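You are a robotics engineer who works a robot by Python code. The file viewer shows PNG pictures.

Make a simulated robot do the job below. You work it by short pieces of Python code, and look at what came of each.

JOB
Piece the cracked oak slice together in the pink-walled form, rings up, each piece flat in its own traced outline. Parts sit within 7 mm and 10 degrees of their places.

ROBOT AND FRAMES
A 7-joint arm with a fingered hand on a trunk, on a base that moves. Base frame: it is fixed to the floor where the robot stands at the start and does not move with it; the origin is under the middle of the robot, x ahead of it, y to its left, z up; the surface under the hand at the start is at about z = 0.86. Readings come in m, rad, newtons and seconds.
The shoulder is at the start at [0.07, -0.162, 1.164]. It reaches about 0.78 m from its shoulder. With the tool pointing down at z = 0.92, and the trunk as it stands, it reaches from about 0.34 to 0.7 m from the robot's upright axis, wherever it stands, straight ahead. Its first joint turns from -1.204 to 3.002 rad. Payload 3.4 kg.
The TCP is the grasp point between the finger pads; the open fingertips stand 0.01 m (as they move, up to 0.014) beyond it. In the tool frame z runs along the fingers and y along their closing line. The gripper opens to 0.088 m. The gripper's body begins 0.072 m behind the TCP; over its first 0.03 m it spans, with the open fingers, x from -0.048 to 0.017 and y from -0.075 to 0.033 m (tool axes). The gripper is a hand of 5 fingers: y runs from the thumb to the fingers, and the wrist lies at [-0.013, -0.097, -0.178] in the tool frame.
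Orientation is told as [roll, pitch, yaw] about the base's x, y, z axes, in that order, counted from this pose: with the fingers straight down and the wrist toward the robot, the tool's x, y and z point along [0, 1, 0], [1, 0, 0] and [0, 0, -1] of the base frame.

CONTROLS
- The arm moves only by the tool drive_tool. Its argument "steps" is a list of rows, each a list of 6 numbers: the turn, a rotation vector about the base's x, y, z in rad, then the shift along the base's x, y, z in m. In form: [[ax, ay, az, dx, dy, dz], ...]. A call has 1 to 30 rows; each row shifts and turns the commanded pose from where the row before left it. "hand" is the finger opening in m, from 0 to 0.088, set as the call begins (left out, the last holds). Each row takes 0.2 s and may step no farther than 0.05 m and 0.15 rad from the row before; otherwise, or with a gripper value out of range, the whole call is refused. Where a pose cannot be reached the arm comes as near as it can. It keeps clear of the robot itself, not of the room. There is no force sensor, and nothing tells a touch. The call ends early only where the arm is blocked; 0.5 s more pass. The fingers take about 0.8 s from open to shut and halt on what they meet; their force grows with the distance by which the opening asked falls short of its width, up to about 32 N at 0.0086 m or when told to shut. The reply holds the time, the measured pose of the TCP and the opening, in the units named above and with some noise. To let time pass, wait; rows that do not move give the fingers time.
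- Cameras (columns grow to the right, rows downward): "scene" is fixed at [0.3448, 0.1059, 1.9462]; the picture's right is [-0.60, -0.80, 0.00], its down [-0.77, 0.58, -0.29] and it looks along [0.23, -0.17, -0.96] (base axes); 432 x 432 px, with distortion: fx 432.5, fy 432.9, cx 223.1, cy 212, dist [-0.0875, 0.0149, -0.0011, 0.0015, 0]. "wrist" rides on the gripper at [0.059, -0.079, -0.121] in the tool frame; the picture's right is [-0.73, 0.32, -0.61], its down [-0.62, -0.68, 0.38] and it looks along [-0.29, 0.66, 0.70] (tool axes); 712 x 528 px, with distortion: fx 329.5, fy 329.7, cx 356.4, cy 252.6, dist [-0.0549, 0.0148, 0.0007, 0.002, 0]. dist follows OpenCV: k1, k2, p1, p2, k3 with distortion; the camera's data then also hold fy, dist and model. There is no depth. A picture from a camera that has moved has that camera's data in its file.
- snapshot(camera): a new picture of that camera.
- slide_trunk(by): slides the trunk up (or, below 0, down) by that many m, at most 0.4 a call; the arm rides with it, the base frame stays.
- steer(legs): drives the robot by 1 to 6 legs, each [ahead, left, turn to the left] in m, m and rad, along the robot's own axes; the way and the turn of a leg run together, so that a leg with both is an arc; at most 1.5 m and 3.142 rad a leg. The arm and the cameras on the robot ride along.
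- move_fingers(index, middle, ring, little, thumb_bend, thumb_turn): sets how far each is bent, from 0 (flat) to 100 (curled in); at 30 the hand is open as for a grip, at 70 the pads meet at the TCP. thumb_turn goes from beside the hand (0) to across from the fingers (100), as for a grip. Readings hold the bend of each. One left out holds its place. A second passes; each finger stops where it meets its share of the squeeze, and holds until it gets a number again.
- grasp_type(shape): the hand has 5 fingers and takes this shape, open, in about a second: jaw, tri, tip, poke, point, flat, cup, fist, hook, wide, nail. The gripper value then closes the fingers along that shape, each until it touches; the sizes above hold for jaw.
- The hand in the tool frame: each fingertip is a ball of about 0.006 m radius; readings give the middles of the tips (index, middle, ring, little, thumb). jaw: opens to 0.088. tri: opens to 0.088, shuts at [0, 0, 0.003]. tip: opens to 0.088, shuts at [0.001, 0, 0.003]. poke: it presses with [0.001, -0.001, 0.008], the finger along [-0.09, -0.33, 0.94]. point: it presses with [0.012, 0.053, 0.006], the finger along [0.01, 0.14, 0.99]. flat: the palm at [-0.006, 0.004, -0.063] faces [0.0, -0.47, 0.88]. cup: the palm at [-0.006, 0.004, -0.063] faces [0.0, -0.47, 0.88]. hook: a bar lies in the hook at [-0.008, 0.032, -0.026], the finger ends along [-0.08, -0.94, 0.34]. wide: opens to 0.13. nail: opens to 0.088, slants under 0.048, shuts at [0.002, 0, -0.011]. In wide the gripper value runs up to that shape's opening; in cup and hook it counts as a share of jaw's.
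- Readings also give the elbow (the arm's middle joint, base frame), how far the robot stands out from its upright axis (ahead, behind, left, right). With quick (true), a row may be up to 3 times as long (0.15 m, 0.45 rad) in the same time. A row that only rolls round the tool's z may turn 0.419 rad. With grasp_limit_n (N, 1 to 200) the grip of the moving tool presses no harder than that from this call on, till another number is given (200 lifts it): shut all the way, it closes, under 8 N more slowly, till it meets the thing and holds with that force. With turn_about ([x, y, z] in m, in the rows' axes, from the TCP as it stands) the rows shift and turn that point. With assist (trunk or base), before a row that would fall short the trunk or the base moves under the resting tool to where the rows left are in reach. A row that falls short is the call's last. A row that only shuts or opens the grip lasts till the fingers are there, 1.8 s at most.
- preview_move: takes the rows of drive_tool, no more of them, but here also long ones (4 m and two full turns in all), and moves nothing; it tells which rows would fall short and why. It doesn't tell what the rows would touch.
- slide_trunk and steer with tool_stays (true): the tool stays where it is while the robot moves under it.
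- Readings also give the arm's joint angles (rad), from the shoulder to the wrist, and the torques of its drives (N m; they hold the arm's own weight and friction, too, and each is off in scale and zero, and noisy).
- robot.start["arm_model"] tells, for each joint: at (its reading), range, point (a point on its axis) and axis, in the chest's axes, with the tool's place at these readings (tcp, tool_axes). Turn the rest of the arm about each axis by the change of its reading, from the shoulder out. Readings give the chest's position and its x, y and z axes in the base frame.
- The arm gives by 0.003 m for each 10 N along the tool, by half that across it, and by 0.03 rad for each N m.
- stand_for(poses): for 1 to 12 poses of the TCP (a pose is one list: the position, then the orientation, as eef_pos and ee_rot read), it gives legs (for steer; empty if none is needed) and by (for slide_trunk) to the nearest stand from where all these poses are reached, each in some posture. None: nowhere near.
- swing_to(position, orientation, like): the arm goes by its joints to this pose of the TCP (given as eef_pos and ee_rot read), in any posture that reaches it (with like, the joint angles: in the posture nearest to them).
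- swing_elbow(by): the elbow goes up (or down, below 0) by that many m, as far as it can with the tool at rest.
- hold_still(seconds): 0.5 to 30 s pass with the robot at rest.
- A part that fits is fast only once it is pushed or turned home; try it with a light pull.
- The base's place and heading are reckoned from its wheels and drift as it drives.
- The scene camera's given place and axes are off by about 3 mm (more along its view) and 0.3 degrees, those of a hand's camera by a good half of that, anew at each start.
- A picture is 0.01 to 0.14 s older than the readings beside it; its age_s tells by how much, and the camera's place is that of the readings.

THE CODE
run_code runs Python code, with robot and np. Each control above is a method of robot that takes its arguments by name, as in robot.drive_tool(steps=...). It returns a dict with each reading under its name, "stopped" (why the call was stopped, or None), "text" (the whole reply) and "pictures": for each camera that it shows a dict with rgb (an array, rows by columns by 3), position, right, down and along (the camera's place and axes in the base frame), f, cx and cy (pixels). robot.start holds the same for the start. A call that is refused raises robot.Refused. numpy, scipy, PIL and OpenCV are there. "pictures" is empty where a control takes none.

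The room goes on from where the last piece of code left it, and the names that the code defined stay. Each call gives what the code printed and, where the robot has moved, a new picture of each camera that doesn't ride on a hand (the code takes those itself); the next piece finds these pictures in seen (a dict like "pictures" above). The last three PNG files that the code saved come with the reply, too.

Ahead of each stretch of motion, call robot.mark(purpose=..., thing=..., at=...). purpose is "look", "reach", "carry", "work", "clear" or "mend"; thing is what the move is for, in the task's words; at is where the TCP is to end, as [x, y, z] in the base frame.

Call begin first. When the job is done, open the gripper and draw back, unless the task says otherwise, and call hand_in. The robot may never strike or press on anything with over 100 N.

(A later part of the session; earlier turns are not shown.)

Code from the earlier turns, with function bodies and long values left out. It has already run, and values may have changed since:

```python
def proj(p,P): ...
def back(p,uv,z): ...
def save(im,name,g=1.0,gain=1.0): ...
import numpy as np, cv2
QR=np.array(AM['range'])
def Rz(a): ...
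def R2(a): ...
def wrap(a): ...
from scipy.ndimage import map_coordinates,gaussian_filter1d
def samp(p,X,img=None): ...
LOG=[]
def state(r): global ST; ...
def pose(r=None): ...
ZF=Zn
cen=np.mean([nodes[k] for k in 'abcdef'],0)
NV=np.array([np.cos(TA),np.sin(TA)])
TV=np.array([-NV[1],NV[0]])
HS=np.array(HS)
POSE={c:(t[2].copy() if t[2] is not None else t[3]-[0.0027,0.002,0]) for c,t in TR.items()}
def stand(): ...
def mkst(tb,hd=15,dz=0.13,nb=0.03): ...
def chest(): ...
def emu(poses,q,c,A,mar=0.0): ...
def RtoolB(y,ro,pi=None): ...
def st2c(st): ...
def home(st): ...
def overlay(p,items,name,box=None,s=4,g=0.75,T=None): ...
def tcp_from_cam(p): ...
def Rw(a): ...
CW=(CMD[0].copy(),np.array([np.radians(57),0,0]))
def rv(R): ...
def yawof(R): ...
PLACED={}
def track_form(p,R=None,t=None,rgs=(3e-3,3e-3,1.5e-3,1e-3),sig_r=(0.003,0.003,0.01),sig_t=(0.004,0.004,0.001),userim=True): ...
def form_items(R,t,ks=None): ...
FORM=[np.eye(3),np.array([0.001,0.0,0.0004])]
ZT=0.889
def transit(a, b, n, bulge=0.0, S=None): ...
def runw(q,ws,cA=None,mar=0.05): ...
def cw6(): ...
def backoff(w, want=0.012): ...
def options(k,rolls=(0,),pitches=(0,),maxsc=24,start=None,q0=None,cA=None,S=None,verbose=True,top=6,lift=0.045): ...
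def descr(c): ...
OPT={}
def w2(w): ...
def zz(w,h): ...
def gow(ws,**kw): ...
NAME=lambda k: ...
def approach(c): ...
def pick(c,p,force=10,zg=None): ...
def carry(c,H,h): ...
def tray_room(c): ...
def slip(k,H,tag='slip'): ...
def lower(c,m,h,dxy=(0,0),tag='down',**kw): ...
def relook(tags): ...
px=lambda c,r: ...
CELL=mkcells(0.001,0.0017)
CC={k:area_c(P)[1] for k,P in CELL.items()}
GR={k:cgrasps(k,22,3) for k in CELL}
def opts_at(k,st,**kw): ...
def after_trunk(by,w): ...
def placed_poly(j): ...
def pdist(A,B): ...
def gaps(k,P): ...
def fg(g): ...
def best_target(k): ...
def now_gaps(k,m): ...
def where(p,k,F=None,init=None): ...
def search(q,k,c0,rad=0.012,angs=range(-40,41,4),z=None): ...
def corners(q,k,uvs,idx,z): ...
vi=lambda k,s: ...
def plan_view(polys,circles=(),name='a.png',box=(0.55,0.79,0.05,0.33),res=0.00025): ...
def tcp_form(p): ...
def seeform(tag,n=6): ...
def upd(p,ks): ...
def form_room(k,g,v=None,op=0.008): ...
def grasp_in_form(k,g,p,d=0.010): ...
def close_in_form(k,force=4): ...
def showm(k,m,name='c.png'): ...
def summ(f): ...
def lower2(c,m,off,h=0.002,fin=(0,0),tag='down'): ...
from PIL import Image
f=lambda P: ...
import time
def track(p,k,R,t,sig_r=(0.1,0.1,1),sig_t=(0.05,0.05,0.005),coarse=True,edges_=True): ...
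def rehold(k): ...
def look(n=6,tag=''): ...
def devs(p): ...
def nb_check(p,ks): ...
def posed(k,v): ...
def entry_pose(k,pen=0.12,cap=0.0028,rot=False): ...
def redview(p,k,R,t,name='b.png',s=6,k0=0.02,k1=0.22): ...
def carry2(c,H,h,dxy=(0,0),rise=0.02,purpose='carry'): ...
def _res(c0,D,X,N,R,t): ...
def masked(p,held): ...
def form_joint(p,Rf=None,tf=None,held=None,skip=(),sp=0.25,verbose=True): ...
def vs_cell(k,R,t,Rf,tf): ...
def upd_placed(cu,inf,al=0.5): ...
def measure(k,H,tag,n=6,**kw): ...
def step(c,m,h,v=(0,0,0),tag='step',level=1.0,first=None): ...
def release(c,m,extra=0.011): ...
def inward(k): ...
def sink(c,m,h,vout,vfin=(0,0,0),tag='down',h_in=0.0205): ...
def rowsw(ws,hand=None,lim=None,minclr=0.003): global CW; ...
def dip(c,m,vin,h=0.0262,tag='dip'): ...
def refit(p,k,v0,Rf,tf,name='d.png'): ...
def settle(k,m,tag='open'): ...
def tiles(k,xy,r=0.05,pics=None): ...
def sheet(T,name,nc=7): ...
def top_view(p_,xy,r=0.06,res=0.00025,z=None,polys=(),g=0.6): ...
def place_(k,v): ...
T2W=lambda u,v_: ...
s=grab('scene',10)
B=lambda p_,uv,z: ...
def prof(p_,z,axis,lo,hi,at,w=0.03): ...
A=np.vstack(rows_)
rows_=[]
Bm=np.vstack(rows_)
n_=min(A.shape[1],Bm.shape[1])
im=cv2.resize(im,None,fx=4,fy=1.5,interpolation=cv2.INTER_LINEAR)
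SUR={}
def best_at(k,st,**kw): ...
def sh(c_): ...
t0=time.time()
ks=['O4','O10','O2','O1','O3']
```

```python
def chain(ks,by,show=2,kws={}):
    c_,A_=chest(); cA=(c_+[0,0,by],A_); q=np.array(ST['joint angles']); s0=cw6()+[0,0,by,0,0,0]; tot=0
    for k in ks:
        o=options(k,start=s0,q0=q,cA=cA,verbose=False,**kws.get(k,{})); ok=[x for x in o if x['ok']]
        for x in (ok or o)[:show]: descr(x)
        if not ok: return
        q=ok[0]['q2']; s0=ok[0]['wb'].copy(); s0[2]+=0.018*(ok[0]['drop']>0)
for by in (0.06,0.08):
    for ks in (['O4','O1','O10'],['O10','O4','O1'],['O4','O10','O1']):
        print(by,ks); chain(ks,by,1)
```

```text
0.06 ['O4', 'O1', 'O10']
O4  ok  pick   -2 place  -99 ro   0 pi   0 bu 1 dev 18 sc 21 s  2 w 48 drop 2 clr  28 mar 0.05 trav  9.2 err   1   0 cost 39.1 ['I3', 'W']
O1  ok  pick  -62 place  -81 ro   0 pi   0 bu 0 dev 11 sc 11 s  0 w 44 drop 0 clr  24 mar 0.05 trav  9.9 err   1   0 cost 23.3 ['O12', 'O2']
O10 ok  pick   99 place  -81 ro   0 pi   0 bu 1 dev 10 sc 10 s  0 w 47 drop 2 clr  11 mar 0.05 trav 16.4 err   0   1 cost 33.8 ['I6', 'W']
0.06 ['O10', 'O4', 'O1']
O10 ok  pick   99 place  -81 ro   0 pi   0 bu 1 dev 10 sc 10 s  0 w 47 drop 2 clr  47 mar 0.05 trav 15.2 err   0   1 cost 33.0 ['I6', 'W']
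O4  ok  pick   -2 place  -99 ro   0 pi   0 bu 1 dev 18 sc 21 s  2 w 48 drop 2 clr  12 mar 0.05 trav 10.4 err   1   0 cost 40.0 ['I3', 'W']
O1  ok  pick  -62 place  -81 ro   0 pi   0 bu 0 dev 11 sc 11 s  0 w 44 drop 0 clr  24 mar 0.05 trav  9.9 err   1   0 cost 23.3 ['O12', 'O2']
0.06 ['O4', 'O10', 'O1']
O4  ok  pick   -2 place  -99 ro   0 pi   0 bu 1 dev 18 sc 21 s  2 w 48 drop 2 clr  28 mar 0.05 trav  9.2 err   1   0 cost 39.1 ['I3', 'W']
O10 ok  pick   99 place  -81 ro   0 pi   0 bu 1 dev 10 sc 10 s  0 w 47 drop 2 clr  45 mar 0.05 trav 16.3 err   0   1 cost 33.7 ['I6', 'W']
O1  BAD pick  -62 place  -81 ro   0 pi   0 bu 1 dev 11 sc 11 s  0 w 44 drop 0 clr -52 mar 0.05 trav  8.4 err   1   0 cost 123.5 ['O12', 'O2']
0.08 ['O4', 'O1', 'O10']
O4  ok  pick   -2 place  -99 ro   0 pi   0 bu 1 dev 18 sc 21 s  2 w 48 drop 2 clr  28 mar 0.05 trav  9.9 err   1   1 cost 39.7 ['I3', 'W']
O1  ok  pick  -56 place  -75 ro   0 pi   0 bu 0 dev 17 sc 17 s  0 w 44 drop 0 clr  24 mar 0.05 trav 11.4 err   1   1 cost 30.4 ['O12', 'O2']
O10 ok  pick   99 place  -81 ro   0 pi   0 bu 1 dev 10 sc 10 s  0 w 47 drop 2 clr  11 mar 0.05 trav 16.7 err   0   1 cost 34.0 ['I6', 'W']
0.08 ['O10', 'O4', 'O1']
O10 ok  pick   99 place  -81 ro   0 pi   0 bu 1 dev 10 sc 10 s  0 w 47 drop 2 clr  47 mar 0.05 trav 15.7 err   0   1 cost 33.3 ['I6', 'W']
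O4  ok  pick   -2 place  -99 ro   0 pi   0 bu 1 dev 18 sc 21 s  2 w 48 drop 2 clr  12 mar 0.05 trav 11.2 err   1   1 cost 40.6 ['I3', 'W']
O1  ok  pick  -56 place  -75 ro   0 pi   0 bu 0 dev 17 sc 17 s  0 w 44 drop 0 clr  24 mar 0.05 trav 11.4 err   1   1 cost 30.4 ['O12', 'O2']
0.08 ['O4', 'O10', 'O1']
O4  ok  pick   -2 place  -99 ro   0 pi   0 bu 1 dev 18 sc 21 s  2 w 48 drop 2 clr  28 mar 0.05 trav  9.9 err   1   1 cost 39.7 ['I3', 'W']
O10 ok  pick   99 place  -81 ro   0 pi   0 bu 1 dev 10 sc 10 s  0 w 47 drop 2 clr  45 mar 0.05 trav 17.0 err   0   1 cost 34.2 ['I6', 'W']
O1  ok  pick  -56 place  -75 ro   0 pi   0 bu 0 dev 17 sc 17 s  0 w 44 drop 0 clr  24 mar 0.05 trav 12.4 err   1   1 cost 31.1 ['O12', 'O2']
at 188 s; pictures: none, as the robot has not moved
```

```python
p_=LOG[-1]; x_,Rt=tcp_from_cam(p_); cpos=Rt.T@(np.array(p_['position'])-x_)
def ray_tool(p_,uv):
    X=np.asarray(back(p_,np.array([uv],float),p_['position'][2]-0.1))[0]; X=np.r_[X[:2],p_['position'][2]-0.1]; x_,Rt=tcp_from_cam(p_); d=Rt.T@(X-np.array(p_['position'])); return d/np.linalg.norm(d)
for uv in [(390,297),(381,305),(385,290),(362,272),(372,250),(392,234),(410,215),(440,200)]:
    d=ray_tool(p_,uv); print(uv,[ (cpos+d*(x-cpos[0])/d[0]).round(4).tolist() for x in (0.005,-0.002,-0.009)])
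p_=LOG[51]; x_,Rt=tcp_from_cam(p_)
q=dict(p_); im=np.clip(255*(np.clip(p_['rgb'],0,255)/255)**0.5,0,255).astype(np.uint8)[170:350,330:490]; im=cv2.resize(im,None,fx=6,fy=6,interpolation=cv2.INTER_CUBIC)
for X in p_['r']['fingertips']+[[-0.009,0.005,-0.022],[-0.023,0.005,-0.022],[-0.009,0.02,-0.055]]:
    uv=np.asarray(proj(p_,(x_+Rt@np.array(X))[None]))[0]; cv2.circle(im,(int((uv[0]-330+.5)*6),int((uv[1]-170+.5)*6)),5,(0,255,0),-1)
Image.fromarray(im).save('a.png')
g=[g for g in GR['I2'] if g['a']==12][0]; print(g)
print(((CELL['I2']-CC['I2'])@R2(np.radians(12))*1e3).round(1))
print(RtoolB(np.array([0.]),np.array([0.3]),np.array([0.]))[0].round(2)); print(RtoolB(np.array([0.]),np.array([0.]),np.array([-0.3]))[0].round(2)); print(QR)
```

```text
(390, 297) [[0.005, -0.006, -0.0381], [-0.002, 0.0033, -0.0274], [-0.009, 0.0126, -0.0168]]
(381, 305) [[0.005, -0.0084, -0.034], [-0.002, 0.0006, -0.0229], [-0.009, 0.0096, -0.0117]]
(385, 290) [[0.005, -0.0006, -0.0332], [-0.002, 0.0094, -0.0219], [-0.009, 0.0194, -0.0106]]
(362, 272) [[0.005, 0.0211, -0.0078], [-0.002, 0.0339, 0.0067], [-0.009, 0.0467, 0.0212]]
(372, 250) [[0.005, 0.0366, -0.0084], [-0.002, 0.0514, 0.0061], [-0.009, 0.0662, 0.0205]]
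(392, 234) [[0.005, 0.0405, -0.022], [-0.002, 0.0558, -0.0093], [-0.009, 0.071, 0.0034]]
(410, 215) [[0.005, 0.0484, -0.0321], [-0.002, 0.0647, -0.0206], [-0.009, 0.081, -0.0092]]
(440, 200) [[0.005, 0.0445, -0.0517], [-0.002, 0.0603, -0.0427], [-0.009, 0.0761, -0.0338]]
{'k': 'I2', 'sc': np.float64(0.8398800811464059), 'a': 12, 'dev': np.float64(0.13330671509722525), 's': np.float64(-0.001000000000000006), 'b1': array([0.7272, 0.1611]), 'b2': array([0.6675, 0.1484]), 'm': np.float64(0.007996713316975412), 'mid': array([0.6973, 0.1548]), 'w': np.float64(0.04909039019479067), 'bl': {'O2', 'I3'}}
[[ 23.2 -20. ]
 [ 23.2  18. ]
 [  0.4  25.8]
 [-25.9   7. ]
 [-25.9 -19.3]]
[[ 0.    1.    0.  ]
 [ 0.96  0.    0.3 ]
 [ 0.3   0.   -0.96]]
[[ 0.    0.96  0.3 ]
 [ 1.    0.    0.  ]
 [ 0.    0.3  -0.96]]
[[-1.1519  2.9671]
 [-0.4014  2.5656]
 [-2.5656  2.5656]
 [ 0.0349  2.5133]
 [-2.8623  2.8623]
 [-1.4137  1.4137]
 [-3.002   3.002 ]]
at 188 s; pictures: a.png
```

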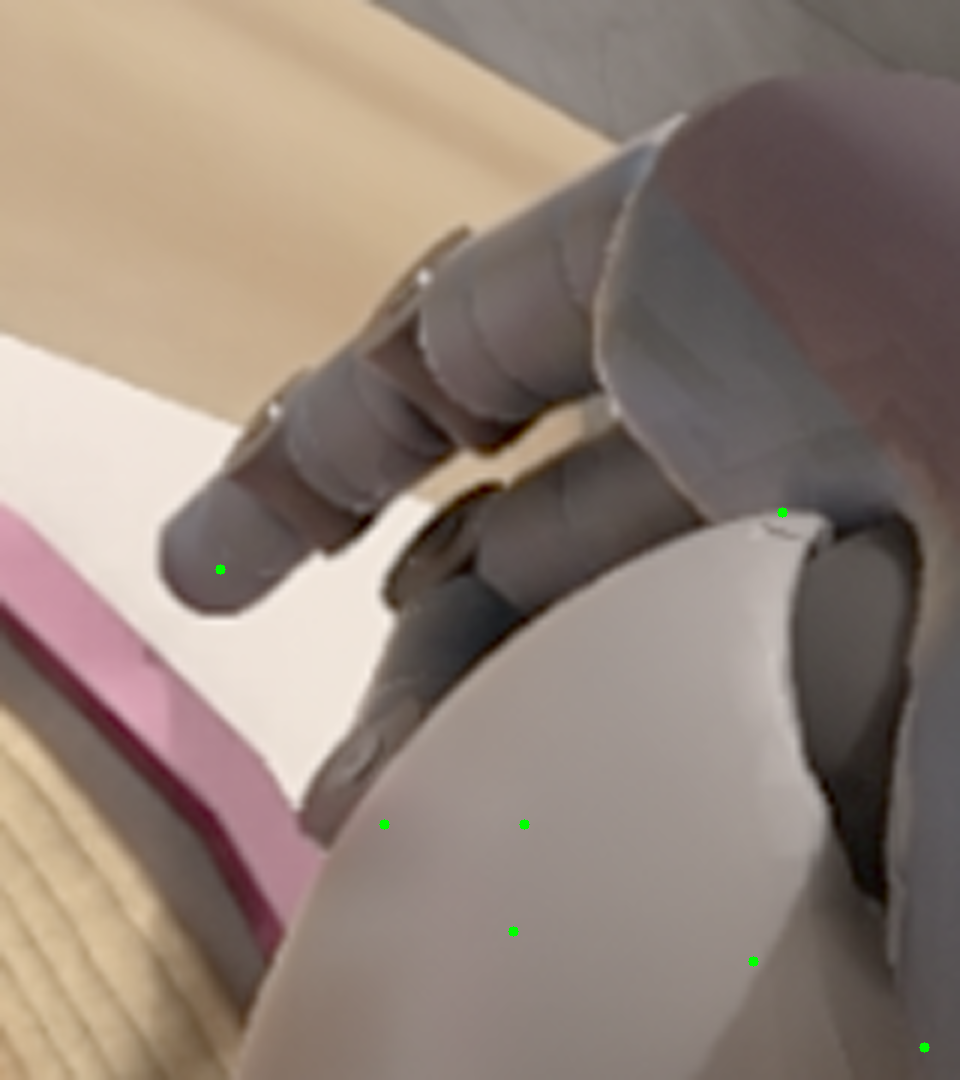

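```python
U2=(CELL['I2']-CC['I2'])@R2(np.radians(12))      # I2 in grip axes: u along the pinch, v toward the blunt corner
def mir(v): return (U2*[1,-1])@R2(v[2]).T+v[:2]
def edge_fit(p_,P0,poly,z,v,rngs=(0.004,0.003,0.002,0.0012,0.001)):
    for rg in rngs:
        P=poly(v); A=[];b=[]; cc=P.mean(0)
        for i in range(len(P)):
            a,e=P[i],P[(i+1)%len(P)]; T=(e-a)/np.linalg.norm(e-a); N=np.array([T[1],-T[0]]); N*=np.sign(N@(a-cc))
            for s_ in np.linspace(0.15,0.85,8):
                x=a+(e-a)*s_; of=np.arange(-rg-0.001,rg+0.001,0.0001)
                X=np.concatenate([x+of[None,:,None]*N+np.linspace(-.001,.001,5)[:,None,None]*T,np.full((5,len(of),1),z)],-1)
                val,ins=samp(p_,X); y=val.mean(0)@[.5,.4,.1]; g=-gaussian_filter1d(y,3,order=1); g[np.abs(of)>rg]=-9; j=g.argmax()
                if g[j]>0.5: r=x-v[:2]; A.append(np.r_[N,N@[-r[1],r[0]]]*min(1,g[j]/2)); b.append(of[j]*min(1,g[j]/2))
        A=np.array(A);b=np.array(b); w=np.ones(len(b))
        for it in range(4): d=np.linalg.lstsq(A*w[:,None],b*w,rcond=None)[0]; w=1/np.sqrt(1+((A@d-b)/0.0004)**2)
        v=v+d
    return v,len(b),np.median(np.abs(A@d-b))*1e3
res_=[]
for th in range(0,360,10):
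    try: res_.append(edge_fit(LOG[34],None,mir,ZT,np.array([0.495,-0.30,np.radians(th)])))
    except Exception as e: pass
res_.sort(key=lambda r:r[2]-0.01*r[1]); print([(r[0][:2].round(4),round(np.degrees(r[0][2])),r[1],round(r[2],2)) for r in res_[:5]])
I2M=res_[0][0]
sheet([top_view(LOG[i],I2M[:2],polys=[mir(I2M)]) for i in (34,64)]+[top_view(s,I2M[:2],polys=[mir(I2M)])],'a.png',3)
```

```text
[(array([ 0.4941, -0.3018]), 266, 40, np.float64(0.09)), (array([ 0.4941, -0.3018]), 266, 40, np.float64(0.09)), (array([ 0.4941, -0.3018]), 266, 40, np.float64(0.09)), (array([ 0.4941, -0.3018]), 266, 40, np.float64(0.09)), (array([ 0.4941, -0.3018]), 266, 40, np.float64(0.1))]
at 188 s; pictures: a.png
```

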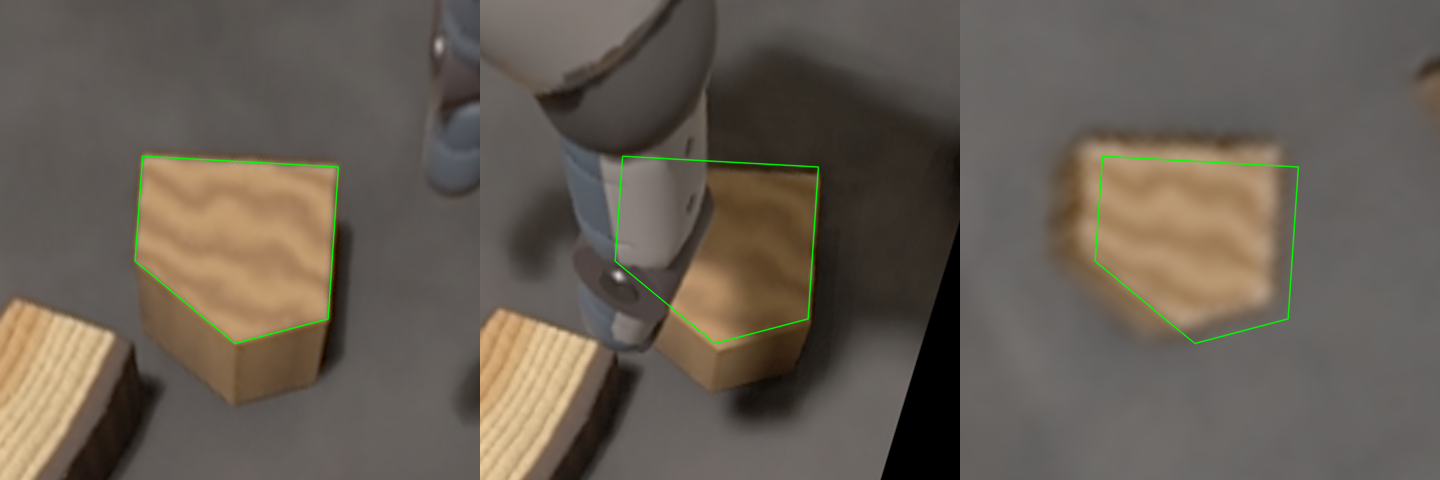

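```python
POSE['I1'][:2]+=[-0.0045,-0.005]; POSE['I2'][:2]=I2M[:2]
def W6(n,t,z,yaw,ro=0,pi=0): return np.r_[n*NV+t*TV,z,np.radians([yaw,ro,pi])]
def evalseq(ways,q,cA,dp=0.03,da=0.12):
    seq=[]
    for a,b in zip(ways[:-1],ways[1:]):
        n=max(1,int(np.ceil(max(np.linalg.norm((b-a)[:3])/dp,np.abs(b-a)[3:].max()/da)))); seq+=[(a+(b-a)*(i+1)/n)[None] for i in range(n)]
    q2,e,cl,mm,tr,ez=runw(np.array(q)[None],seq,cA); return q2[0],float(e[0]),float(cl[0]),float(mm[0]),float(tr[0]),float(ez[0])
def fmt(r): return 'e%3.0f c%3.0f m%.2f tr%4.1f ez%.2f'%(r[1]*1e3,r[2]*1e3,r[3],r[4],r[5])
def rake_ways(t,n1,n0,yaw=-19.3,pi=-33):
    return [W6(n0-0.02,t,0.92,yaw,0,pi),W6(n0+0.03,t,0.889,yaw,0,pi),W6(n1,t,0.886,yaw,0,pi),W6(n1,t,0.871,yaw,0,pi),W6(n0,t,0.871,yaw,0,pi),W6(n0+0.004,t,0.92,yaw,0,pi)]
def flip_ways(n,t,yw):
    a=np.r_[I2M[:2],0.884,np.radians([86,-50,0])]
    return [zz(a,0.95),a,zz(a,0.925),W6(n,t,0.925,yw,40),W6(n,t,0.887,yw,40),W6(n,t,0.94,yw,40),W6(n,t,0.93,yw,-55),W6(n,t,0.886,yw,-55),W6(n,t,0.925,yw,-55),W6(n,t,0.925,yw,30),W6(n,t,0.884,yw,30)]
for tb in (0.10,0.15,0.20,0.28):
    for hd in (0,15):
        for dz in (0.0,0.06):
            st=mkst(tb,hd,dz); h,q=home(st); cA=st2c(st); h6=np.r_[h,0] if len(h)==5 else h
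            out=[fmt(evalseq([h6]+rake_ways(t,0.769,0.60),q,cA)) for t in (-0.2,-0.085,0.139)]
            print(tb,hd,dz,' | '.join(out),'|| flip',fmt(evalseq([h6]+flip_ways(0.46,-0.08,70),q,cA)))
```

```text
0.1 0 0.0 e  0 c 11 m0.29 tr 5.1 ez1.11 | e  0 c 11 m0.24 tr 4.3 ez1.10 | e143 c 11 m0.05 tr 6.7 ez1.13 || flip e117 c 60 m0.05 tr14.3 ez0.97
0.1 0 0.06 e  0 c 11 m0.16 tr 5.5 ez1.12 | e  0 c 11 m0.31 tr 4.5 ez1.12 | e 13 c 11 m0.05 tr 5.6 ez0.95 || flip e 46 c 60 m0.05 tr19.7 ez1.15
0.1 15 0.0 e  1 c 11 m0.05 tr 6.4 ez1.08 | e  0 c 11 m0.12 tr 4.7 ez1.13 | e177 c 11 m0.05 tr 5.0 ez1.13 || flip e 25 c 60 m0.05 tr16.1 ez1.07
0.1 15 0.06 e  2 c 11 m0.05 tr 6.9 ez1.14 | e  0 c 11 m0.23 tr 4.8 ez1.16 | e 10 c 11 m0.05 tr 5.9 ez0.96 || flip e 12 c 60 m0.05 tr14.5 ez1.11
0.15 0 0.0 e  1 c 11 m0.05 tr 6.8 ez1.09 | e  0 c 11 m0.26 tr 4.5 ez1.10 | e172 c 11 m0.05 tr 6.4 ez1.12 || flip e155 c 60 m0.05 tr14.5 ez0.98
0.15 0 0.06 e 12 c 11 m0.05 tr 6.9 ez1.09 | e  0 c 11 m0.36 tr 4.7 ez1.12 | e  3 c 11 m0.05 tr 5.2 ez0.99 || flip e146 c 60 m0.05 tr14.3 ez1.04
0.15 15 0.0 e 56 c 11 m0.05 tr 7.9 ez1.07 | e  0 c 11 m0.10 tr 5.2 ez1.13 | e 33 c 11 m0.05 tr 6.6 ez0.92 || flip e 62 c 60 m0.05 tr15.9 ez1.06
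0.15 15 0.06 e 49 c 11 m0.05 tr 8.8 ez1.01 | e  0 c 11 m0.23 tr 5.1 ez1.16 | e 11 c 11 m0.05 tr 6.0 ez1.00 || flip e 64 c 60 m0.05 tr18.8 ez1.11
0.2 0 0.0 e  8 c 11 m0.05 tr10.6 ez1.03 | e  0 c 11 m0.29 tr 4.9 ez1.11 | e 13 c 11 m0.05 tr 5.1 ez1.00 || flip e165 c 60 m0.05 tr20.1 ez1.10
0.2 0 0.06 e 34 c 11 m0.05 tr 8.5 ez1.09 | e  0 c 11 m0.32 tr 5.2 ez1.12 | e  1 c 11 m0.05 tr 4.7 ez1.06 || flip e166 c 60 m0.05 tr14.4 ez1.04
0.2 15 0.0 e 29 c 11 m0.05 tr 7.3 ez1.08 | e  0 c 11 m0.05 tr 6.1 ez1.09 | e 17 c 11 m0.05 tr 5.6 ez1.07 || flip e 68 c 60 m0.05 tr16.3 ez1.06
0.2 15 0.06 e 51 c 11 m0.05 tr 6.7 ez1.04 | e  1 c 11 m0.05 tr 6.1 ez1.15 | e  8 c 11 m0.05 tr 5.8 ez1.05 || flip e103 c 60 m0.05 tr19.3 ez1.11
0.28 0 0.0 e 74 c 11 m0.05 tr 6.2 ez1.03 | e  4 c 11 m0.05 tr 7.7 ez1.07 | e  0 c 11 m0.17 tr 4.2 ez1.09 || flip e 71 c 60 m0.05 tr19.1 ez1.13
0.28 0 0.06 e150 c 11 m0.05 tr 5.8 ez1.02 | e 19 c 11 m0.05 tr 7.0 ez1.09 | e  0 c 11 m0.18 tr 4.4 ez1.11 || flip e159 c 60 m0.05 tr16.3 ez1.07
0.28 15 0.0 e 48 c 11 m0.05 tr 7.8 ez1.03 | e 32 c 11 m0.05 tr 7.0 ez1.07 | e  0 c 11 m0.11 tr 4.5 ez1.13 || flip e 90 c 60 m0.05 tr16.0 ez1.09
0.28 15 0.06 e 71 c 11 m0.05 tr 6.7 ez1.06 | e 48 c 11 m0.05 tr 7.0 ez1.02 | e  0 c 11 m0.12 tr 4.6 ez1.15 || flip e 90 c 60 m0.05 tr20.7 ez1.11
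at 188 s; pictures: none, as the robot has not moved
```

```python
def bseq(WS,q,cA,ns):
    N=len(WS[0]); q=np.tile(q,(N,1)) if np.ndim(q)==1 else q; seq=[]
    for a,b,n in zip(WS[:-1],WS[1:],ns): seq+=[a+(b-a)*(i+1)/n for i in range(n)]
    return runw(q,seq,cA)
def Wb(n,t,z,yaw,ro=0,pi=0):
    n,t,z,yaw,ro,pi=np.broadcast_arrays(*[np.asarray(x,float) for x in(n,t,z,yaw,ro,pi)]); return np.c_[n[:,None]*NV+t[:,None]*TV,z,np.radians(np.c_[yaw,ro,pi])]
def flip_search(st,h6=None,q=None,top=4):
    cA=st2c(st)
    if q is None: h,q=home(st); h6=np.r_[h,0] if len(h)==5 else h
    for name,y0,r0,r1,r2,r3 in [('rev',86,-50,40,-55,30),('fwd',-94,30,-52,40,-50)]:
        a=np.r_[I2M[:2],0.884,np.radians([y0,r0,0])]
        r=evalseq([h6,zz(a,0.95),a,zz(a,0.925)],q,cA)
        if r[1]>0.002 or r[2]<0.005: print('  ',name,'first pick fails',fmt(r)); continue
        G=np.array([(n,t,y) for n in(0.42,0.46,0.50,0.54) for t in np.arange(-0.2,0.11,0.05) for y in range(-100,121,15)]); n,t,y=G.T; N=len(G)
        WS=[np.tile(zz(a,0.925),(N,1)),Wb(n,t,0.925,y,r1),Wb(n,t,0.887,y,r1),Wb(n,t,0.94,y,r1),Wb(n,t,0.93,y,r2),Wb(n,t,0.886,y,r2),Wb(n,t,0.925,y,r2),Wb(n,t,0.925,y,r3),Wb(n,t,0.884,y,r3)]
        q2,e,cl,mm,tr,ez=bseq(WS,r[0],cA,[18,2,2,14,2,2,14,2])
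        ok=(e<0.002)&(cl>0.008)&(ez>1.02); o=np.argsort(np.where(ok,tr-5*np.minimum(mm,0.25),99+e*1e3))
        print('  ',name,'first',fmt(r),'ok',ok.sum(),[(tuple(G[i].round(2).tolist()),'e%.0f c%.0f m%.2f tr%.1f ez%.2f'%(e[i]*1e3,cl[i]*1e3,mm[i],tr[i],ez[i])) for i in o[:top]])
t0=time.time()
for tb,hd,dz in [(0.2815,14.5,0.06),(0.2,0,0.06),(0.2,15,0.06),(0.2,15,0.0),(0.12,0,0.06),(0.12,15,0.06),(0.12,15,0.0),(0.2,30,0.06)]:
    print(tb,hd,dz); flip_search(mkst(tb,hd,dz),top=3)
print(time.time()-t0)
```

```text
0.2815 14.5 0.06
   rev first pick fails e 15 c112 m0.05 tr 6.4 ez1.11
   fwd first e  0 c104 m0.23 tr 2.9 ez1.20 ok 69 [((0.42, -0.2, -55.0), 'e0 c133 m0.05 tr7.6 ez1.21'), ((0.46, -0.2, -55.0), 'e0 c131 m0.05 tr7.9 ez1.21'), ((0.42, -0.2, -70.0), 'e1 c133 m0.05 tr8.3 ez1.19')]
0.2 0 0.06
   rev first pick fails e 41 c 94 m0.05 tr 5.3 ez1.19
   fwd first e  0 c 95 m0.14 tr 2.5 ez1.19 ok 30 [((0.42, -0.2, 5.0), 'e0 c131 m0.17 tr10.0 ez1.20'), ((0.42, -0.15, 20.0), 'e0 c130 m0.14 tr10.2 ez1.20'), ((0.42, -0.15, 5.0), 'e0 c131 m0.06 tr10.1 ez1.21')]
0.2 15 0.06
   rev first e  0 c113 m0.15 tr 5.7 ez1.11 ok 7 [((0.46, -0.15, 5.0), 'e0 c124 m0.05 tr10.9 ez1.14'), ((0.46, -0.1, 20.0), 'e2 c124 m0.05 tr11.0 ez1.14'), ((0.42, -0.1, 35.0), 'e1 c126 m0.05 tr11.4 ez1.14')]
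   fwd first e  0 c105 m0.06 tr 2.9 ez1.20 ok 43 [((0.5, -0.05, 20.0), 'e0 c120 m0.10 tr9.7 ez1.22'), ((0.5, -0.05, 35.0), 'e0 c99 m0.14 tr9.9 ez1.20'), ((0.5, -0.1, 5.0), 'e0 c121 m0.05 tr9.4 ez1.22')]
0.2 15 0.0
   rev first e  0 c113 m0.20 tr 4.9 ez1.06 ok 16 [((0.42, -0.05, 50.0), 'e1 c126 m0.05 tr8.3 ez1.09'), ((0.42, -0.1, 35.0), 'e2 c126 m0.05 tr8.9 ez1.09'), ((0.5, -0.0, 50.0), 'e2 c61 m0.05 tr9.3 ez1.09')]
   fwd first e  0 c105 m0.08 tr 2.7 ez1.14 ok 80 [((0.5, -0.2, -40.0), 'e0 c126 m0.05 tr8.8 ez1.15'), ((0.54, -0.2, -40.0), 'e0 c101 m0.05 tr8.8 ez1.15'), ((0.46, -0.2, -25.0), 'e1 c130 m0.05 tr8.8 ez1.15')]
0.12 0 0.06
   rev first pick fails e 39 c 94 m0.05 tr 5.1 ez1.20
   fwd first pick fails e 53 c 95 m0.05 tr 4.5 ez1.18
0.12 15 0.06
   rev first e  0 c113 m0.09 tr 5.5 ez1.11 ok 8 [((0.42, -0.15, 35.0), 'e1 c126 m0.05 tr10.8 ez1.15'), ((0.5, -0.05, 50.0), 'e1 c61 m0.05 tr11.3 ez1.15'), ((0.54, 0.1, 50.0), 'e0 c21 m0.05 tr11.9 ez1.15')]
   fwd first pick fails e  7 c105 m0.05 tr 5.0 ez1.20
0.12 15 0.0
   rev first e  0 c113 m0.24 tr 4.6 ez1.07 ok 17 [((0.42, -0.05, 80.0), 'e0 c85 m0.05 tr10.5 ez1.10'), ((0.42, -0.05, 95.0), 'e1 c70 m0.05 tr11.6 ez1.10'), ((0.46, -0.2, 20.0), 'e0 c124 m0.06 tr11.6 ez1.10')]
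   fwd first e  2 c105 m0.05 tr 4.0 ez1.16 ok 41 [((0.54, -0.2, -10.0), 'e0 c104 m0.05 tr8.5 ez1.21'), ((0.54, -0.15, 5.0), 'e0 c104 m0.07 tr8.7 ez1.21'), ((0.54, -0.2, 5.0), 'e0 c104 m0.14 tr9.1 ez1.18')]
0.2 30 0.06
   rev first e  0 c118 m0.05 tr 5.7 ez1.17 ok 27 [((0.54, -0.2, -55.0), 'e0 c98 m0.05 tr8.6 ez1.22'), ((0.5, -0.2, -40.0), 'e0 c118 m0.05 tr8.9 ez1.20'), ((0.5, -0.2, -55.0), 'e1 c117 m0.05 tr8.9 ez1.22')]
   fwd first e  0 c120 m0.05 tr 3.2 ez1.19 ok 40 [((0.5, -0.2, -55.0), 'e0 c124 m0.05 tr7.1 ez1.21'), ((0.54, -0.2, -55.0), 'e0 c97 m0.05 tr7.3 ez1.22'), ((0.5, -0.2, -40.0), 'e0 c126 m0.05 tr7.8 ez1.20')]
19.749547481536865
at 188 s; pictures: none, as the robot has not moved
```

```python
TIPO=np.array([-0.002,0.038,0.003])      # middle between index and middle fingertip, tool frame
HD=np.array([r for r in HS if not(abs(r[0])<1e-6 and r[1]<-0.03 and r[2]>-0.07)]+[[-0.007,0.038,0.003,0.008],[-0.007,0.042,-0.025,0.011],[0.03,0.02,-0.05,0.014],[0.035,-0.01,-0.075,0.018]])
def tipW(xy,z,yaw,pi,ro=0):
    xy=np.atleast_2d(xy); N=max(len(xy),np.size(yaw)); a=np.radians(np.c_[np.broadcast_to(yaw,N),np.broadcast_to(ro,N),np.broadcast_to(pi,N)]).astype(float); R=RtoolB(*a.T)
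    return np.c_[np.c_[np.broadcast_to(xy,(N,2)),np.broadcast_to(z,N)]-R@TIPO,a]
def drag_search(st,k,n1=0.60,dt=0.0,q=None,h6=None):
    cA=st2c(st)
    if q is None: h,q=home(st); h6=np.r_[h,0] if len(h)==5 else h
    G=np.array([(y,pi) for y in range(-60,31,10) for pi in(-22,-26,-30,-34)],float); y,pi=G.T; N=len(G)
    a=POSE[k][:2]+0.004*NV; b=n1*NV+(a@TV+dt)*TV
    WS=[np.tile(h6,(N,1)),tipW(b,0.94,y,pi),tipW(a,0.908,y,pi),tipW(a,0.893,y,pi),tipW(b,0.893,y,pi)]
    q2,e,cl,mm,tr,ez=bseq(WS,q,cA,[16,6,1,6]); ok=(e<0.002)&(cl>0.01)&(ez>1.02); o=np.argsort(np.where(ok,-np.minimum(mm,0.3)-0.002*pi+0.02*tr,99+e*1e3))
    return 'ok%2d y%4.0f..%4.0f best %4.0f %3.0f e%2.0f c%2.0f m%.2f'%(ok.sum(),y[ok].min() if ok.any() else 0,y[ok].max() if ok.any() else 0,y[o[0]],pi[o[0]],e[o[0]]*1e3,cl[o[0]]*1e3,mm[o[0]])
for tb,hd,dz in [(0.2815,14.5,0.06),(0.2,15,0.06),(0.2,5,0.06),(0.17,15,0.06),(0.17,10,0.06),(0.2,10,0.02)]:
    st=mkst(tb,hd,dz); print(tb,hd,dz,'O4',sh(best_at('O4',st,maxsc=18)),'O1',sh(best_at('O1',st,maxsc=18)))
    for k in ['O7','O11','O3','O12','I1']: print('    ',k,drag_search(st,k))
```

```text
0.2815 14.5 0.06 O4   19> -78 d 4 s-8 W 27 O1  -56> -75 d18 s-0 F 28
     O7 ok 5 y -20..   0 best  -10 -30 e 0 c14 m0.22
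     O11 ok15 y -40..  30 best  -20 -22 e 0 c31 m0.22
     O3 ok25 y -50..  20 best   20 -26 e 0 c35 m0.30
     O12 ok 3 y -50.. -30 best  -40 -34 e 0 c15 m0.19
     I1 ok 3 y -60.. -50 best  -60 -34 e 0 c15 m0.10
0.2 15 0.06 O4   16> -81 d 1 s-6 W 22 O1                       
     O7 ok 4 y -10..  10 best    0 -34 e 0 c16 m0.25
     O11 ok11 y -20..   0 best    0 -22 e 0 c20 m0.26
     O3 ok23 y -40..  30 best   20 -22 e 0 c30 m0.34
     O12 ok 2 y -30.. -20 best  -30 -34 e 0 c15 m0.15
     I1 ok 5 y -60.. -40 best  -50 -30 e 0 c10 m0.18
0.2 5 0.06 O4   16> -81 d 1 s-6 W 22 O1   22>   3 d 9 s-0 W 27
     O7 ok 4 y -10..  10 best    0 -34 e 0 c16 m0.32
     O11 ok15 y -20..  10 best    0 -22 e 0 c20 m0.34
     O3 ok20 y -40..  30 best  -20 -22 e 0 c52 m0.30
     O12 ok 3 y -40.. -20 best  -20 -34 e 0 c16 m0.30
     I1 ok 7 y -60.. -30 best  -40 -30 e 0 c13 m0.30
0.17 15 0.06 O4   19> -78 d 4 s-8 W 26 O1    4> -15 d12 s 5 W 33
     O7 ok 4 y -10..  10 best   10 -34 e 0 c15 m0.30
     O11 ok16 y -20..  30 best    0 -22 e 0 c20 m0.26
     O3 ok19 y -30..  30 best   30 -26 e 0 c27 m0.36
     O12 ok 2 y -30.. -20 best  -20 -34 e 0 c16 m0.21
     I1 ok 6 y -50.. -30 best  -50 -30 e 0 c10 m0.18
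0.17 10 0.06 O4   19> -78 d 4 s-8 W 26 O1   25>   6 d12 s-0 W 30
     O7 ok 4 y -10..  10 best   10 -34 e 0 c15 m0.33
     O11 ok15 y -20..  10 best    0 -22 e 0 c20 m0.29
     O3 ok19 y -30..  30 best   20 -22 e 0 c30 m0.38
     O12 ok 3 y -30.. -10 best  -20 -34 e 0 c16 m0.25
     I1 ok 6 y -50.. -30 best  -40 -30 e 0 c13 m0.24
0.2 10 0.02 O4   19> -78 d 4 s-8 W 26 O1    7> -12 d 9 s 6 W 27
     O7 ok 4 y -10..  10 best   10 -34 e 0 c15 m0.25
     O11 ok18 y -20..  30 best   10 -22 e 1 c15 m0.28
     O3 ok21 y -40..  20 best   10 -22 e 0 c38 m0.30
     O12 ok 3 y -40.. -20 best  -30 -34 e 0 c15 m0.16
     I1 ok 8 y -60.. -10 best  -50 -30 e 0 c10 m0.17
at 188 s; pictures: none, as the robot has not moved
```

```python
def goto_stand(st):
    global CW
    x,y,h,_=stand(); th=wrap(st[2]-h); d=R2(-h)@(np.array(st[:2])-[x,y])
    al=R2(-th/2)@d*((th/2)/np.sin(th/2) if abs(th)>1e-4 else 1); w=cw6()
    r=state(robot.steer(legs=[[float(al[0]),float(al[1]),float(th)]])); x2,y2,h2,_=stand()
    pr=np.r_[R2(h2-h)@(w[:2]-[x,y])+[x2,y2],w[2],w[3]+h2-h,w[4:]]; CW=w2(pr); xx,R=pose()
    print('stopped',r['stopped'],'t',r['time'],'stand',np.round(stand(),4),'want',np.round(st,4),'tcp',xx,'dev',((xx-pr[:3])*1e3).round(1),rv(R@Rw(CW[1]).T))
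    return r
summ(seeform)
STR=mkst(0.2,5,0.06); print(STR)
gow([zz(cw6(),0.962)],v_end=0.015)
g=[g for g in GR['O4'] if g['a']==-81][0]
robot.mark(purpose='reach',thing=NAME('O4'),at=[float(POSE['O4'][0]),float(POSE['O4'][1]),0.884])
r=goto_stand(STR)
p=look(8,'atR'); save(p['rgb'],'a.png',g=0.7)
```

```text
## seeform look n, tag call2 ->p; track_form p call1 unpack_sequence ->Rf, tf; ->fi, Rf; tf tup2 p 'F' ->[]; list PLACED call1 p 'placed' ->[]; print ' form' fi call2 ; p return_value
(np.float64(0.0944169070901415), np.float64(0.1788447585352492), np.float64(0.08726646259971647), 0.06)
rows 3 stopped None t 188.7 pos [0.5938 0.2371 0.965 ] dev mm [-0.6 -1.1  3. ] rot dev [0.001 0.005 0.004] gap 0.0487 q [ 1.95  0.5  -2.36  2.17  1.02 -1.33  2.39]
stopped None t 190.2 stand [0.0957 0.1768 0.095  0.0613] want [0.0944 0.1788 0.0873 0.06  ] tcp [0.5586 0.0813 0.9649] dev [-1.7 -3.2  2.9] [ 0.25 -0.04 -0.52]
at 190 s; pictures: scene, a.png
```

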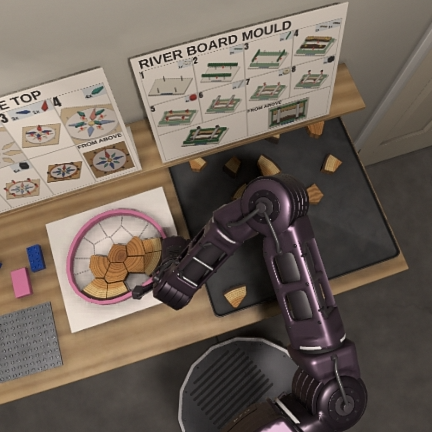

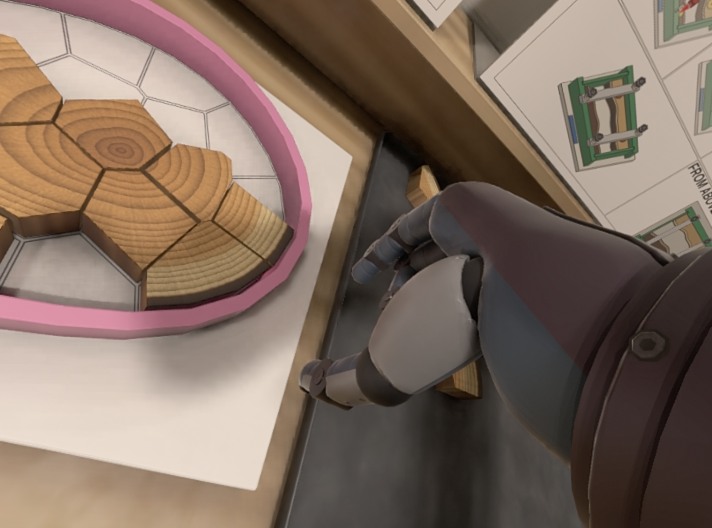

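```python
cz=np.r_[cen,ZF]
print('FORM',rv(FORM[0]),((FORM[0]@cz+FORM[1]-cz)*1e3).round(2))
def find_form(p,rng=0.008):
    best=None
    for dx in np.arange(-rng,rng+1e-6,0.004):
        for dy in np.arange(-rng,rng+1e-6,0.004):
            try: R,t,fi=track_form(p,FORM[0].copy(),FORM[1]+[dx,dy,0],sig_t=(0.02,0.02,0.0015),sig_r=(0.003,0.003,0.03))
            except Exception as e: continue
            sc=fi['nl']*2+fi['nr']-300*(fi['er'] or 1)
            if best is None or sc>best[0]: best=(sc,R,t,fi)
    print(best[3]); return best[1],best[2]
Rf,tf=find_form(p)
FORM_old=(FORM[0].copy(),FORM[1].copy()); FORM=(Rz(yawof(Rf)),(Rf@cz+tf)*[1,1,0]+[0,0,ZF+0.0005]-Rz(yawof(Rf))@cz)
Rf,tf,cu,inf=form_joint(p,Rf,tf)
overlay(p,form_items(Rf,tf),'a.png',box=(0,0,340,350),s=3,g=0.7)
```

```text
FORM [0. 0. 0.] [1.  0.  0.4]
{'nl': 81, 'nr': 188, 'el': 0.022, 'er': 0.151, 'shift': array([2.23, 1.97, 0.63]), 'rot': array([-0.04, -0.03,  0.16])}
 joint nl 81 nr 187 med e 0.10 shift [2.16 1.99 0.78] rot [-0.08  0.06  0.15] vs lines [-0.07  0.02  0.15]
   {'I5': ((-0.1, 0.1, -0.1), (0.99, 201)), 'C': ((-0.1, -0.0, 0.0), (1.0, 248)), 'I4': ((-0.1, -0.0, -0.0), (0.99, 233)), 'I6': ((-0.1, 0.1, -0.1), (0.99, 106)), 'I3': ((0.2, -0.0, -0.0), (1.0, 236)), 'O5': ((0.1, -0.1, 0.2), (0.99, 220)), 'O6': ((0.1, -0.1, 0.1), (0.99, 293))} unused {}
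at 190 s; pictures: a.png
```

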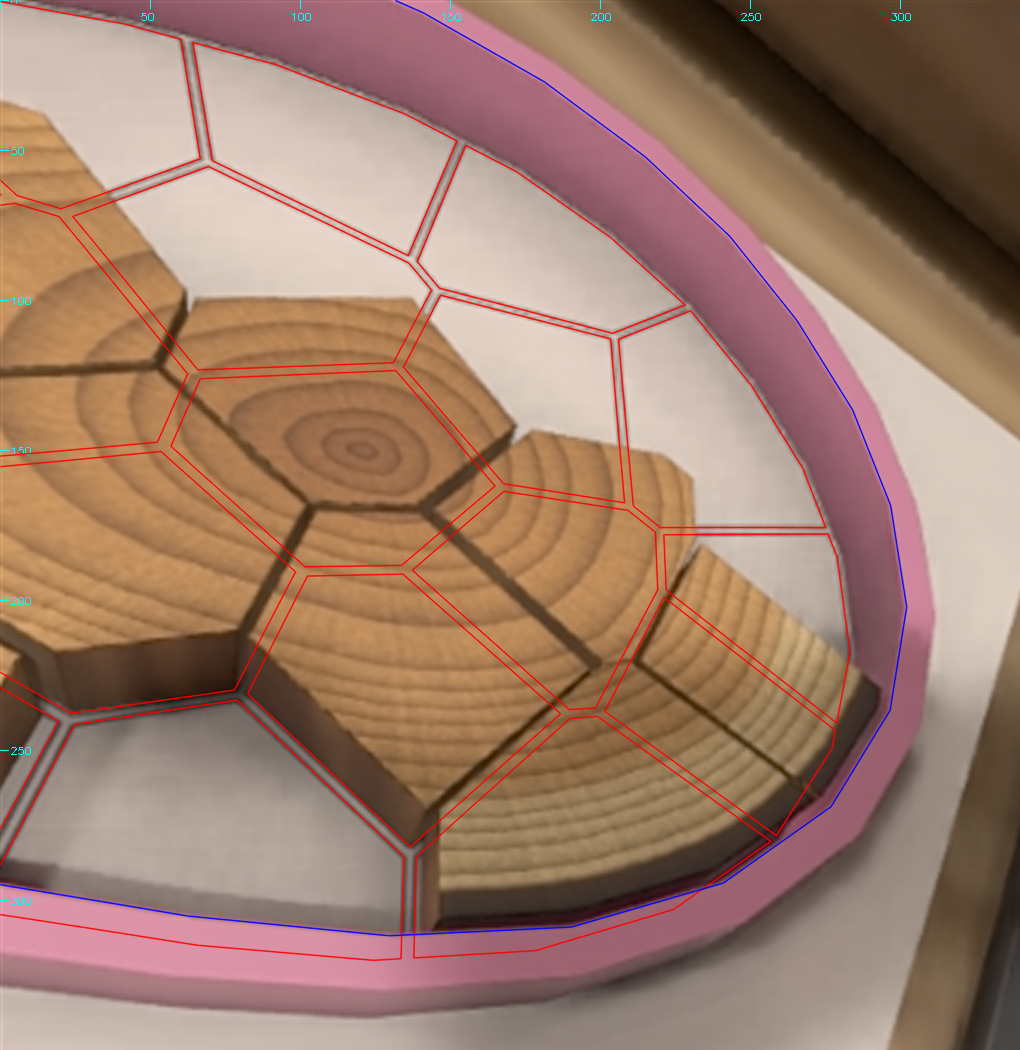

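```python
upd_placed(cu,inf)
def rebase(d,dth):
    global I2M
    f=lambda v:np.r_[R2(dth)@(v[:2]-cen)+cen+d,v[2]+dth]
    for k in POSE:
        if k not in PLACED: POSE[k]=f(POSE[k])
    I2M=f(I2M)
rebase(np.array([0.0008,0.0017]),np.radians(0.12))
for k in ['O4','O1']:
    OPT[k]=options(k,top=3)
    for c_ in OPT[k][:6]: descr(c_)
    print()
```

```text
O4  ok  pick   16 place  -81 ro   0 pi   0 bu 1 dev  0 sc  6 s -6 w 46 drop 2 clr  28 mar 0.05 trav  7.6 err   0   0 cost 23.3 ['I3', 'W']
O4  ok  pick   16 place  -81 ro   0 pi   0 bu 1 dev  0 sc  6 s -6 w 46 drop 2 clr  28 mar 0.05 trav  7.6 err   0   0 cost 23.3 ['I3', 'W']
O4  ok  pick   16 place  -81 ro   0 pi   0 bu 0 dev  0 sc  6 s -6 w 46 drop 2 clr  29 mar 0.05 trav  7.8 err   0   0 cost 23.5 ['I3', 'W']
O4  ok  pick   19 place  -78 ro   0 pi   0 bu 1 dev  3 sc 10 s -8 w 46 drop 2 clr  28 mar 0.05 trav  7.8 err   0   0 cost 27.5 ['I3', 'W']
O4  ok  pick   19 place  -78 ro   0 pi   0 bu 0 dev  3 sc 10 s -8 w 46 drop 2 clr  29 mar 0.05 trav  7.9 err   0   0 cost 27.6 ['I3', 'W']
O4  ok  pick   22 place  -75 ro   0 pi   0 bu 1 dev  6 sc 14 s -9 w 47 drop 2 clr  27 mar 0.05 trav  7.9 err   0   0 cost 31.3 ['I3', 'W']
O4  ok  pick   22 place  -75 ro   0 pi   0 bu 0 dev  6 sc 14 s -9 w 47 drop 2 clr  29 mar 0.05 trav  8.1 err   0   0 cost 31.4 ['I3', 'W']

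O1  ok  pick   22 place    3 ro   0 pi   0 bu 0 dev  8 sc  8 s  0 w 39 drop 2 clr  14 mar 0.05 trav 11.9 err   0   0 cost 28.6 ['I1', 'W']
O1  ok  pick    1 place  -18 ro   0 pi   0 bu 0 dev 14 sc 17 s  4 w 43 drop 2 clr  17 mar 0.05 trav 11.1 err   1   0 cost 36.8 ['I1', 'W']
O1  ok  pick   22 place    3 ro   0 pi   0 bu 0 dev  8 sc  8 s  0 w 39 drop 2 clr  14 mar 0.05 trav 11.9 err   0   0 cost 28.6 ['I1', 'W']
O1  ok  pick   13 place   -6 ro   0 pi   0 bu 0 dev  2 sc  8 s  9 w 42 drop 2 clr  12 mar 0.05 trav 11.8 err   1   0 cost 28.7 ['I1', 'W']
O1  ok  pick   19 place    0 ro   0 pi   0 bu 0 dev  9 sc  9 s  0 w 39 drop 2 clr  14 mar 0.05 trav 11.8 err   0   0 cost 28.9 ['I1', 'W']
O1  ok  pick   10 place   -9 ro   0 pi   0 bu 0 dev  5 sc 11 s  8 w 42 drop 2 clr  13 mar 0.05 trav 11.6 err   0   0 cost 30.9 ['I1', 'W']
O1  ok  pick   25 place    6 ro   0 pi   0 bu 0 dev 11 sc 11 s  0 w 40 drop 2 clr  13 mar 0.05 trav 12.1 err   0   0 cost 31.7 ['I1', 'W']
O1  ok  pick   16 place   -3 ro   0 pi   0 bu 0 dev 12 sc 12 s  0 w 40 drop 2 clr  15 mar 0.05 trav 11.7 err   1   0 cost 31.8 ['I1', 'W']
at 190 s; pictures: none, as the robot has not moved
```

```python
c=OPT['O4'][0]; descr(c)
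p,u,fr=approach(c); print(tray_room(c),devs(p)); save(p['rgb'],'b.png',g=0.7)
```

```text
O4  ok  pick   16 place  -81 ro   0 pi   0 bu 1 dev  0 sc  6 s -6 w 46 drop 2 clr  28 mar 0.05 trav  7.6 err   0   0 cost 23.3 ['I3', 'W']
rows 9 stopped None t 192.6 pos [ 0.6028 -0.153   0.9679] dev mm [-0.8 -0.9  2.9] rot dev [-0.    -0.003 -0.008] gap 0.065 q [ 1.87  1.43 -2.18  1.79  1.36 -0.62  0.28]
 prism [ 0.35 -0.15] deg -0.14 grow -0.00 fit 0.83 0.25
seen O4 [ 0.6099 -0.1562  1.6954] moved mm [0.9 0.6] deg -0.3 fit 0.97 0.19 free z 0.8909 bark -0.1
(np.float64(0.011145988769207785), 'O10') [-0.1 -0.7  2.8]
at 193 s; pictures: scene, a.png, b.png
```

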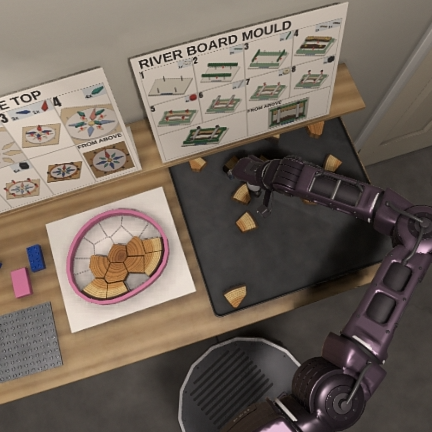

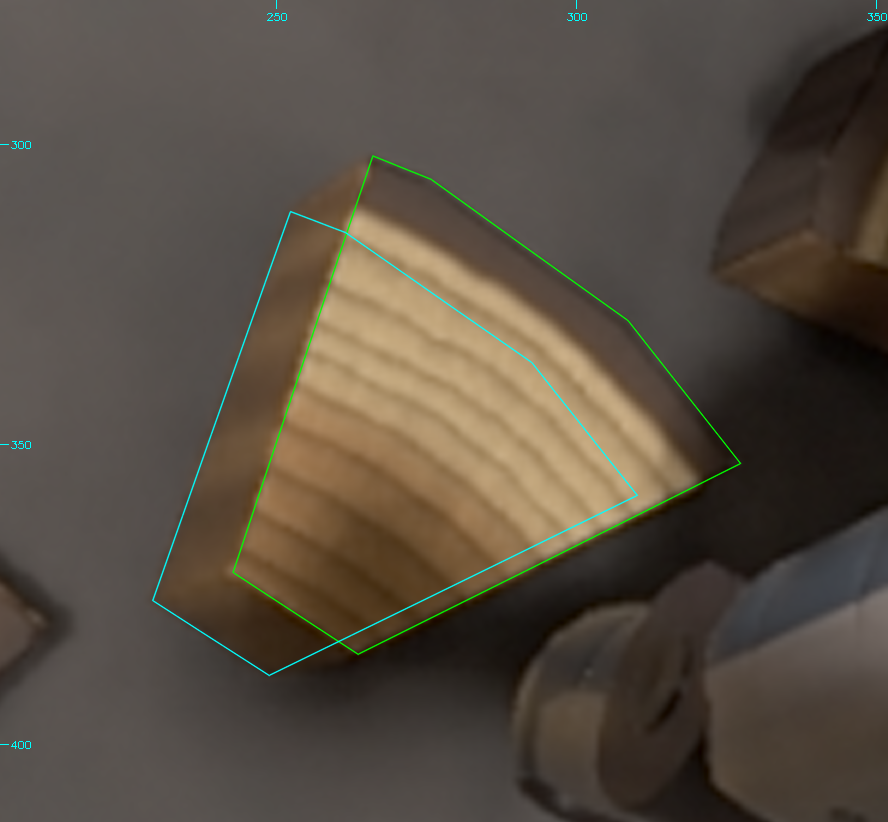

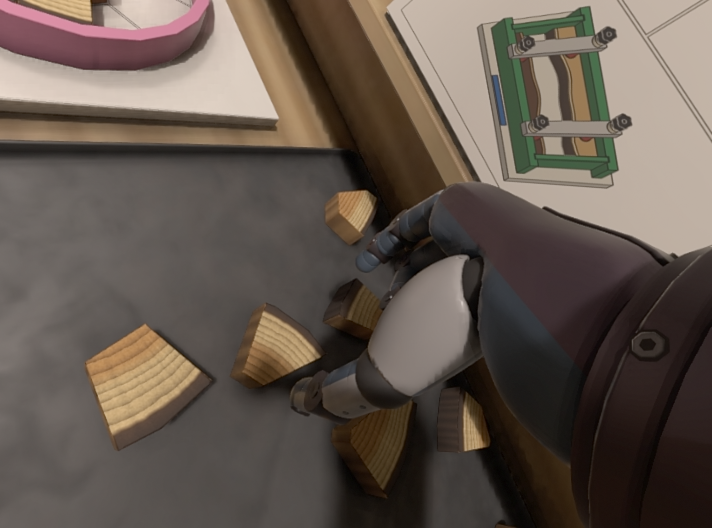

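```python
PRE4=p
H=pick(c,p,force=5,d=0.0085); print(devs(LOG[-1]))
```

```text
rows 5 stopped None t 193.9 pos [ 0.6024 -0.1529  0.8848] dev mm [-2.7 -1.8  3.3] rot dev [-0.    -0.003 -0.01 ] gap 0.065 q [ 1.54  1.33 -2.12  1.67  1.19 -0.37  0.44]
grip t 195.5 None gap 0.0418 index [0.0003 0.0263 0.0029] thumb [-0.0002 -0.0297  0.0017] bend [51.0, 95.0, 97.0, 98.0, 50.0, 100.0] pos [0.6023, -0.1528, 0.885]
 held {'ncc': 0.86, 'nt': 169, 'ne': 22, 'et': 0.024, 'ee': 0.055, 'sd': array([10.31,  9.43,  7.36,  0.68,  0.18,  0.89])} moved mm [-2.9 -1.1 -0.2] deg -0.2 tilt [0.37 0.1 ] depth mm [7.8 7. ]
[-2.2 -2.   2.2]
at 195 s; pictures: scene, b.png
```

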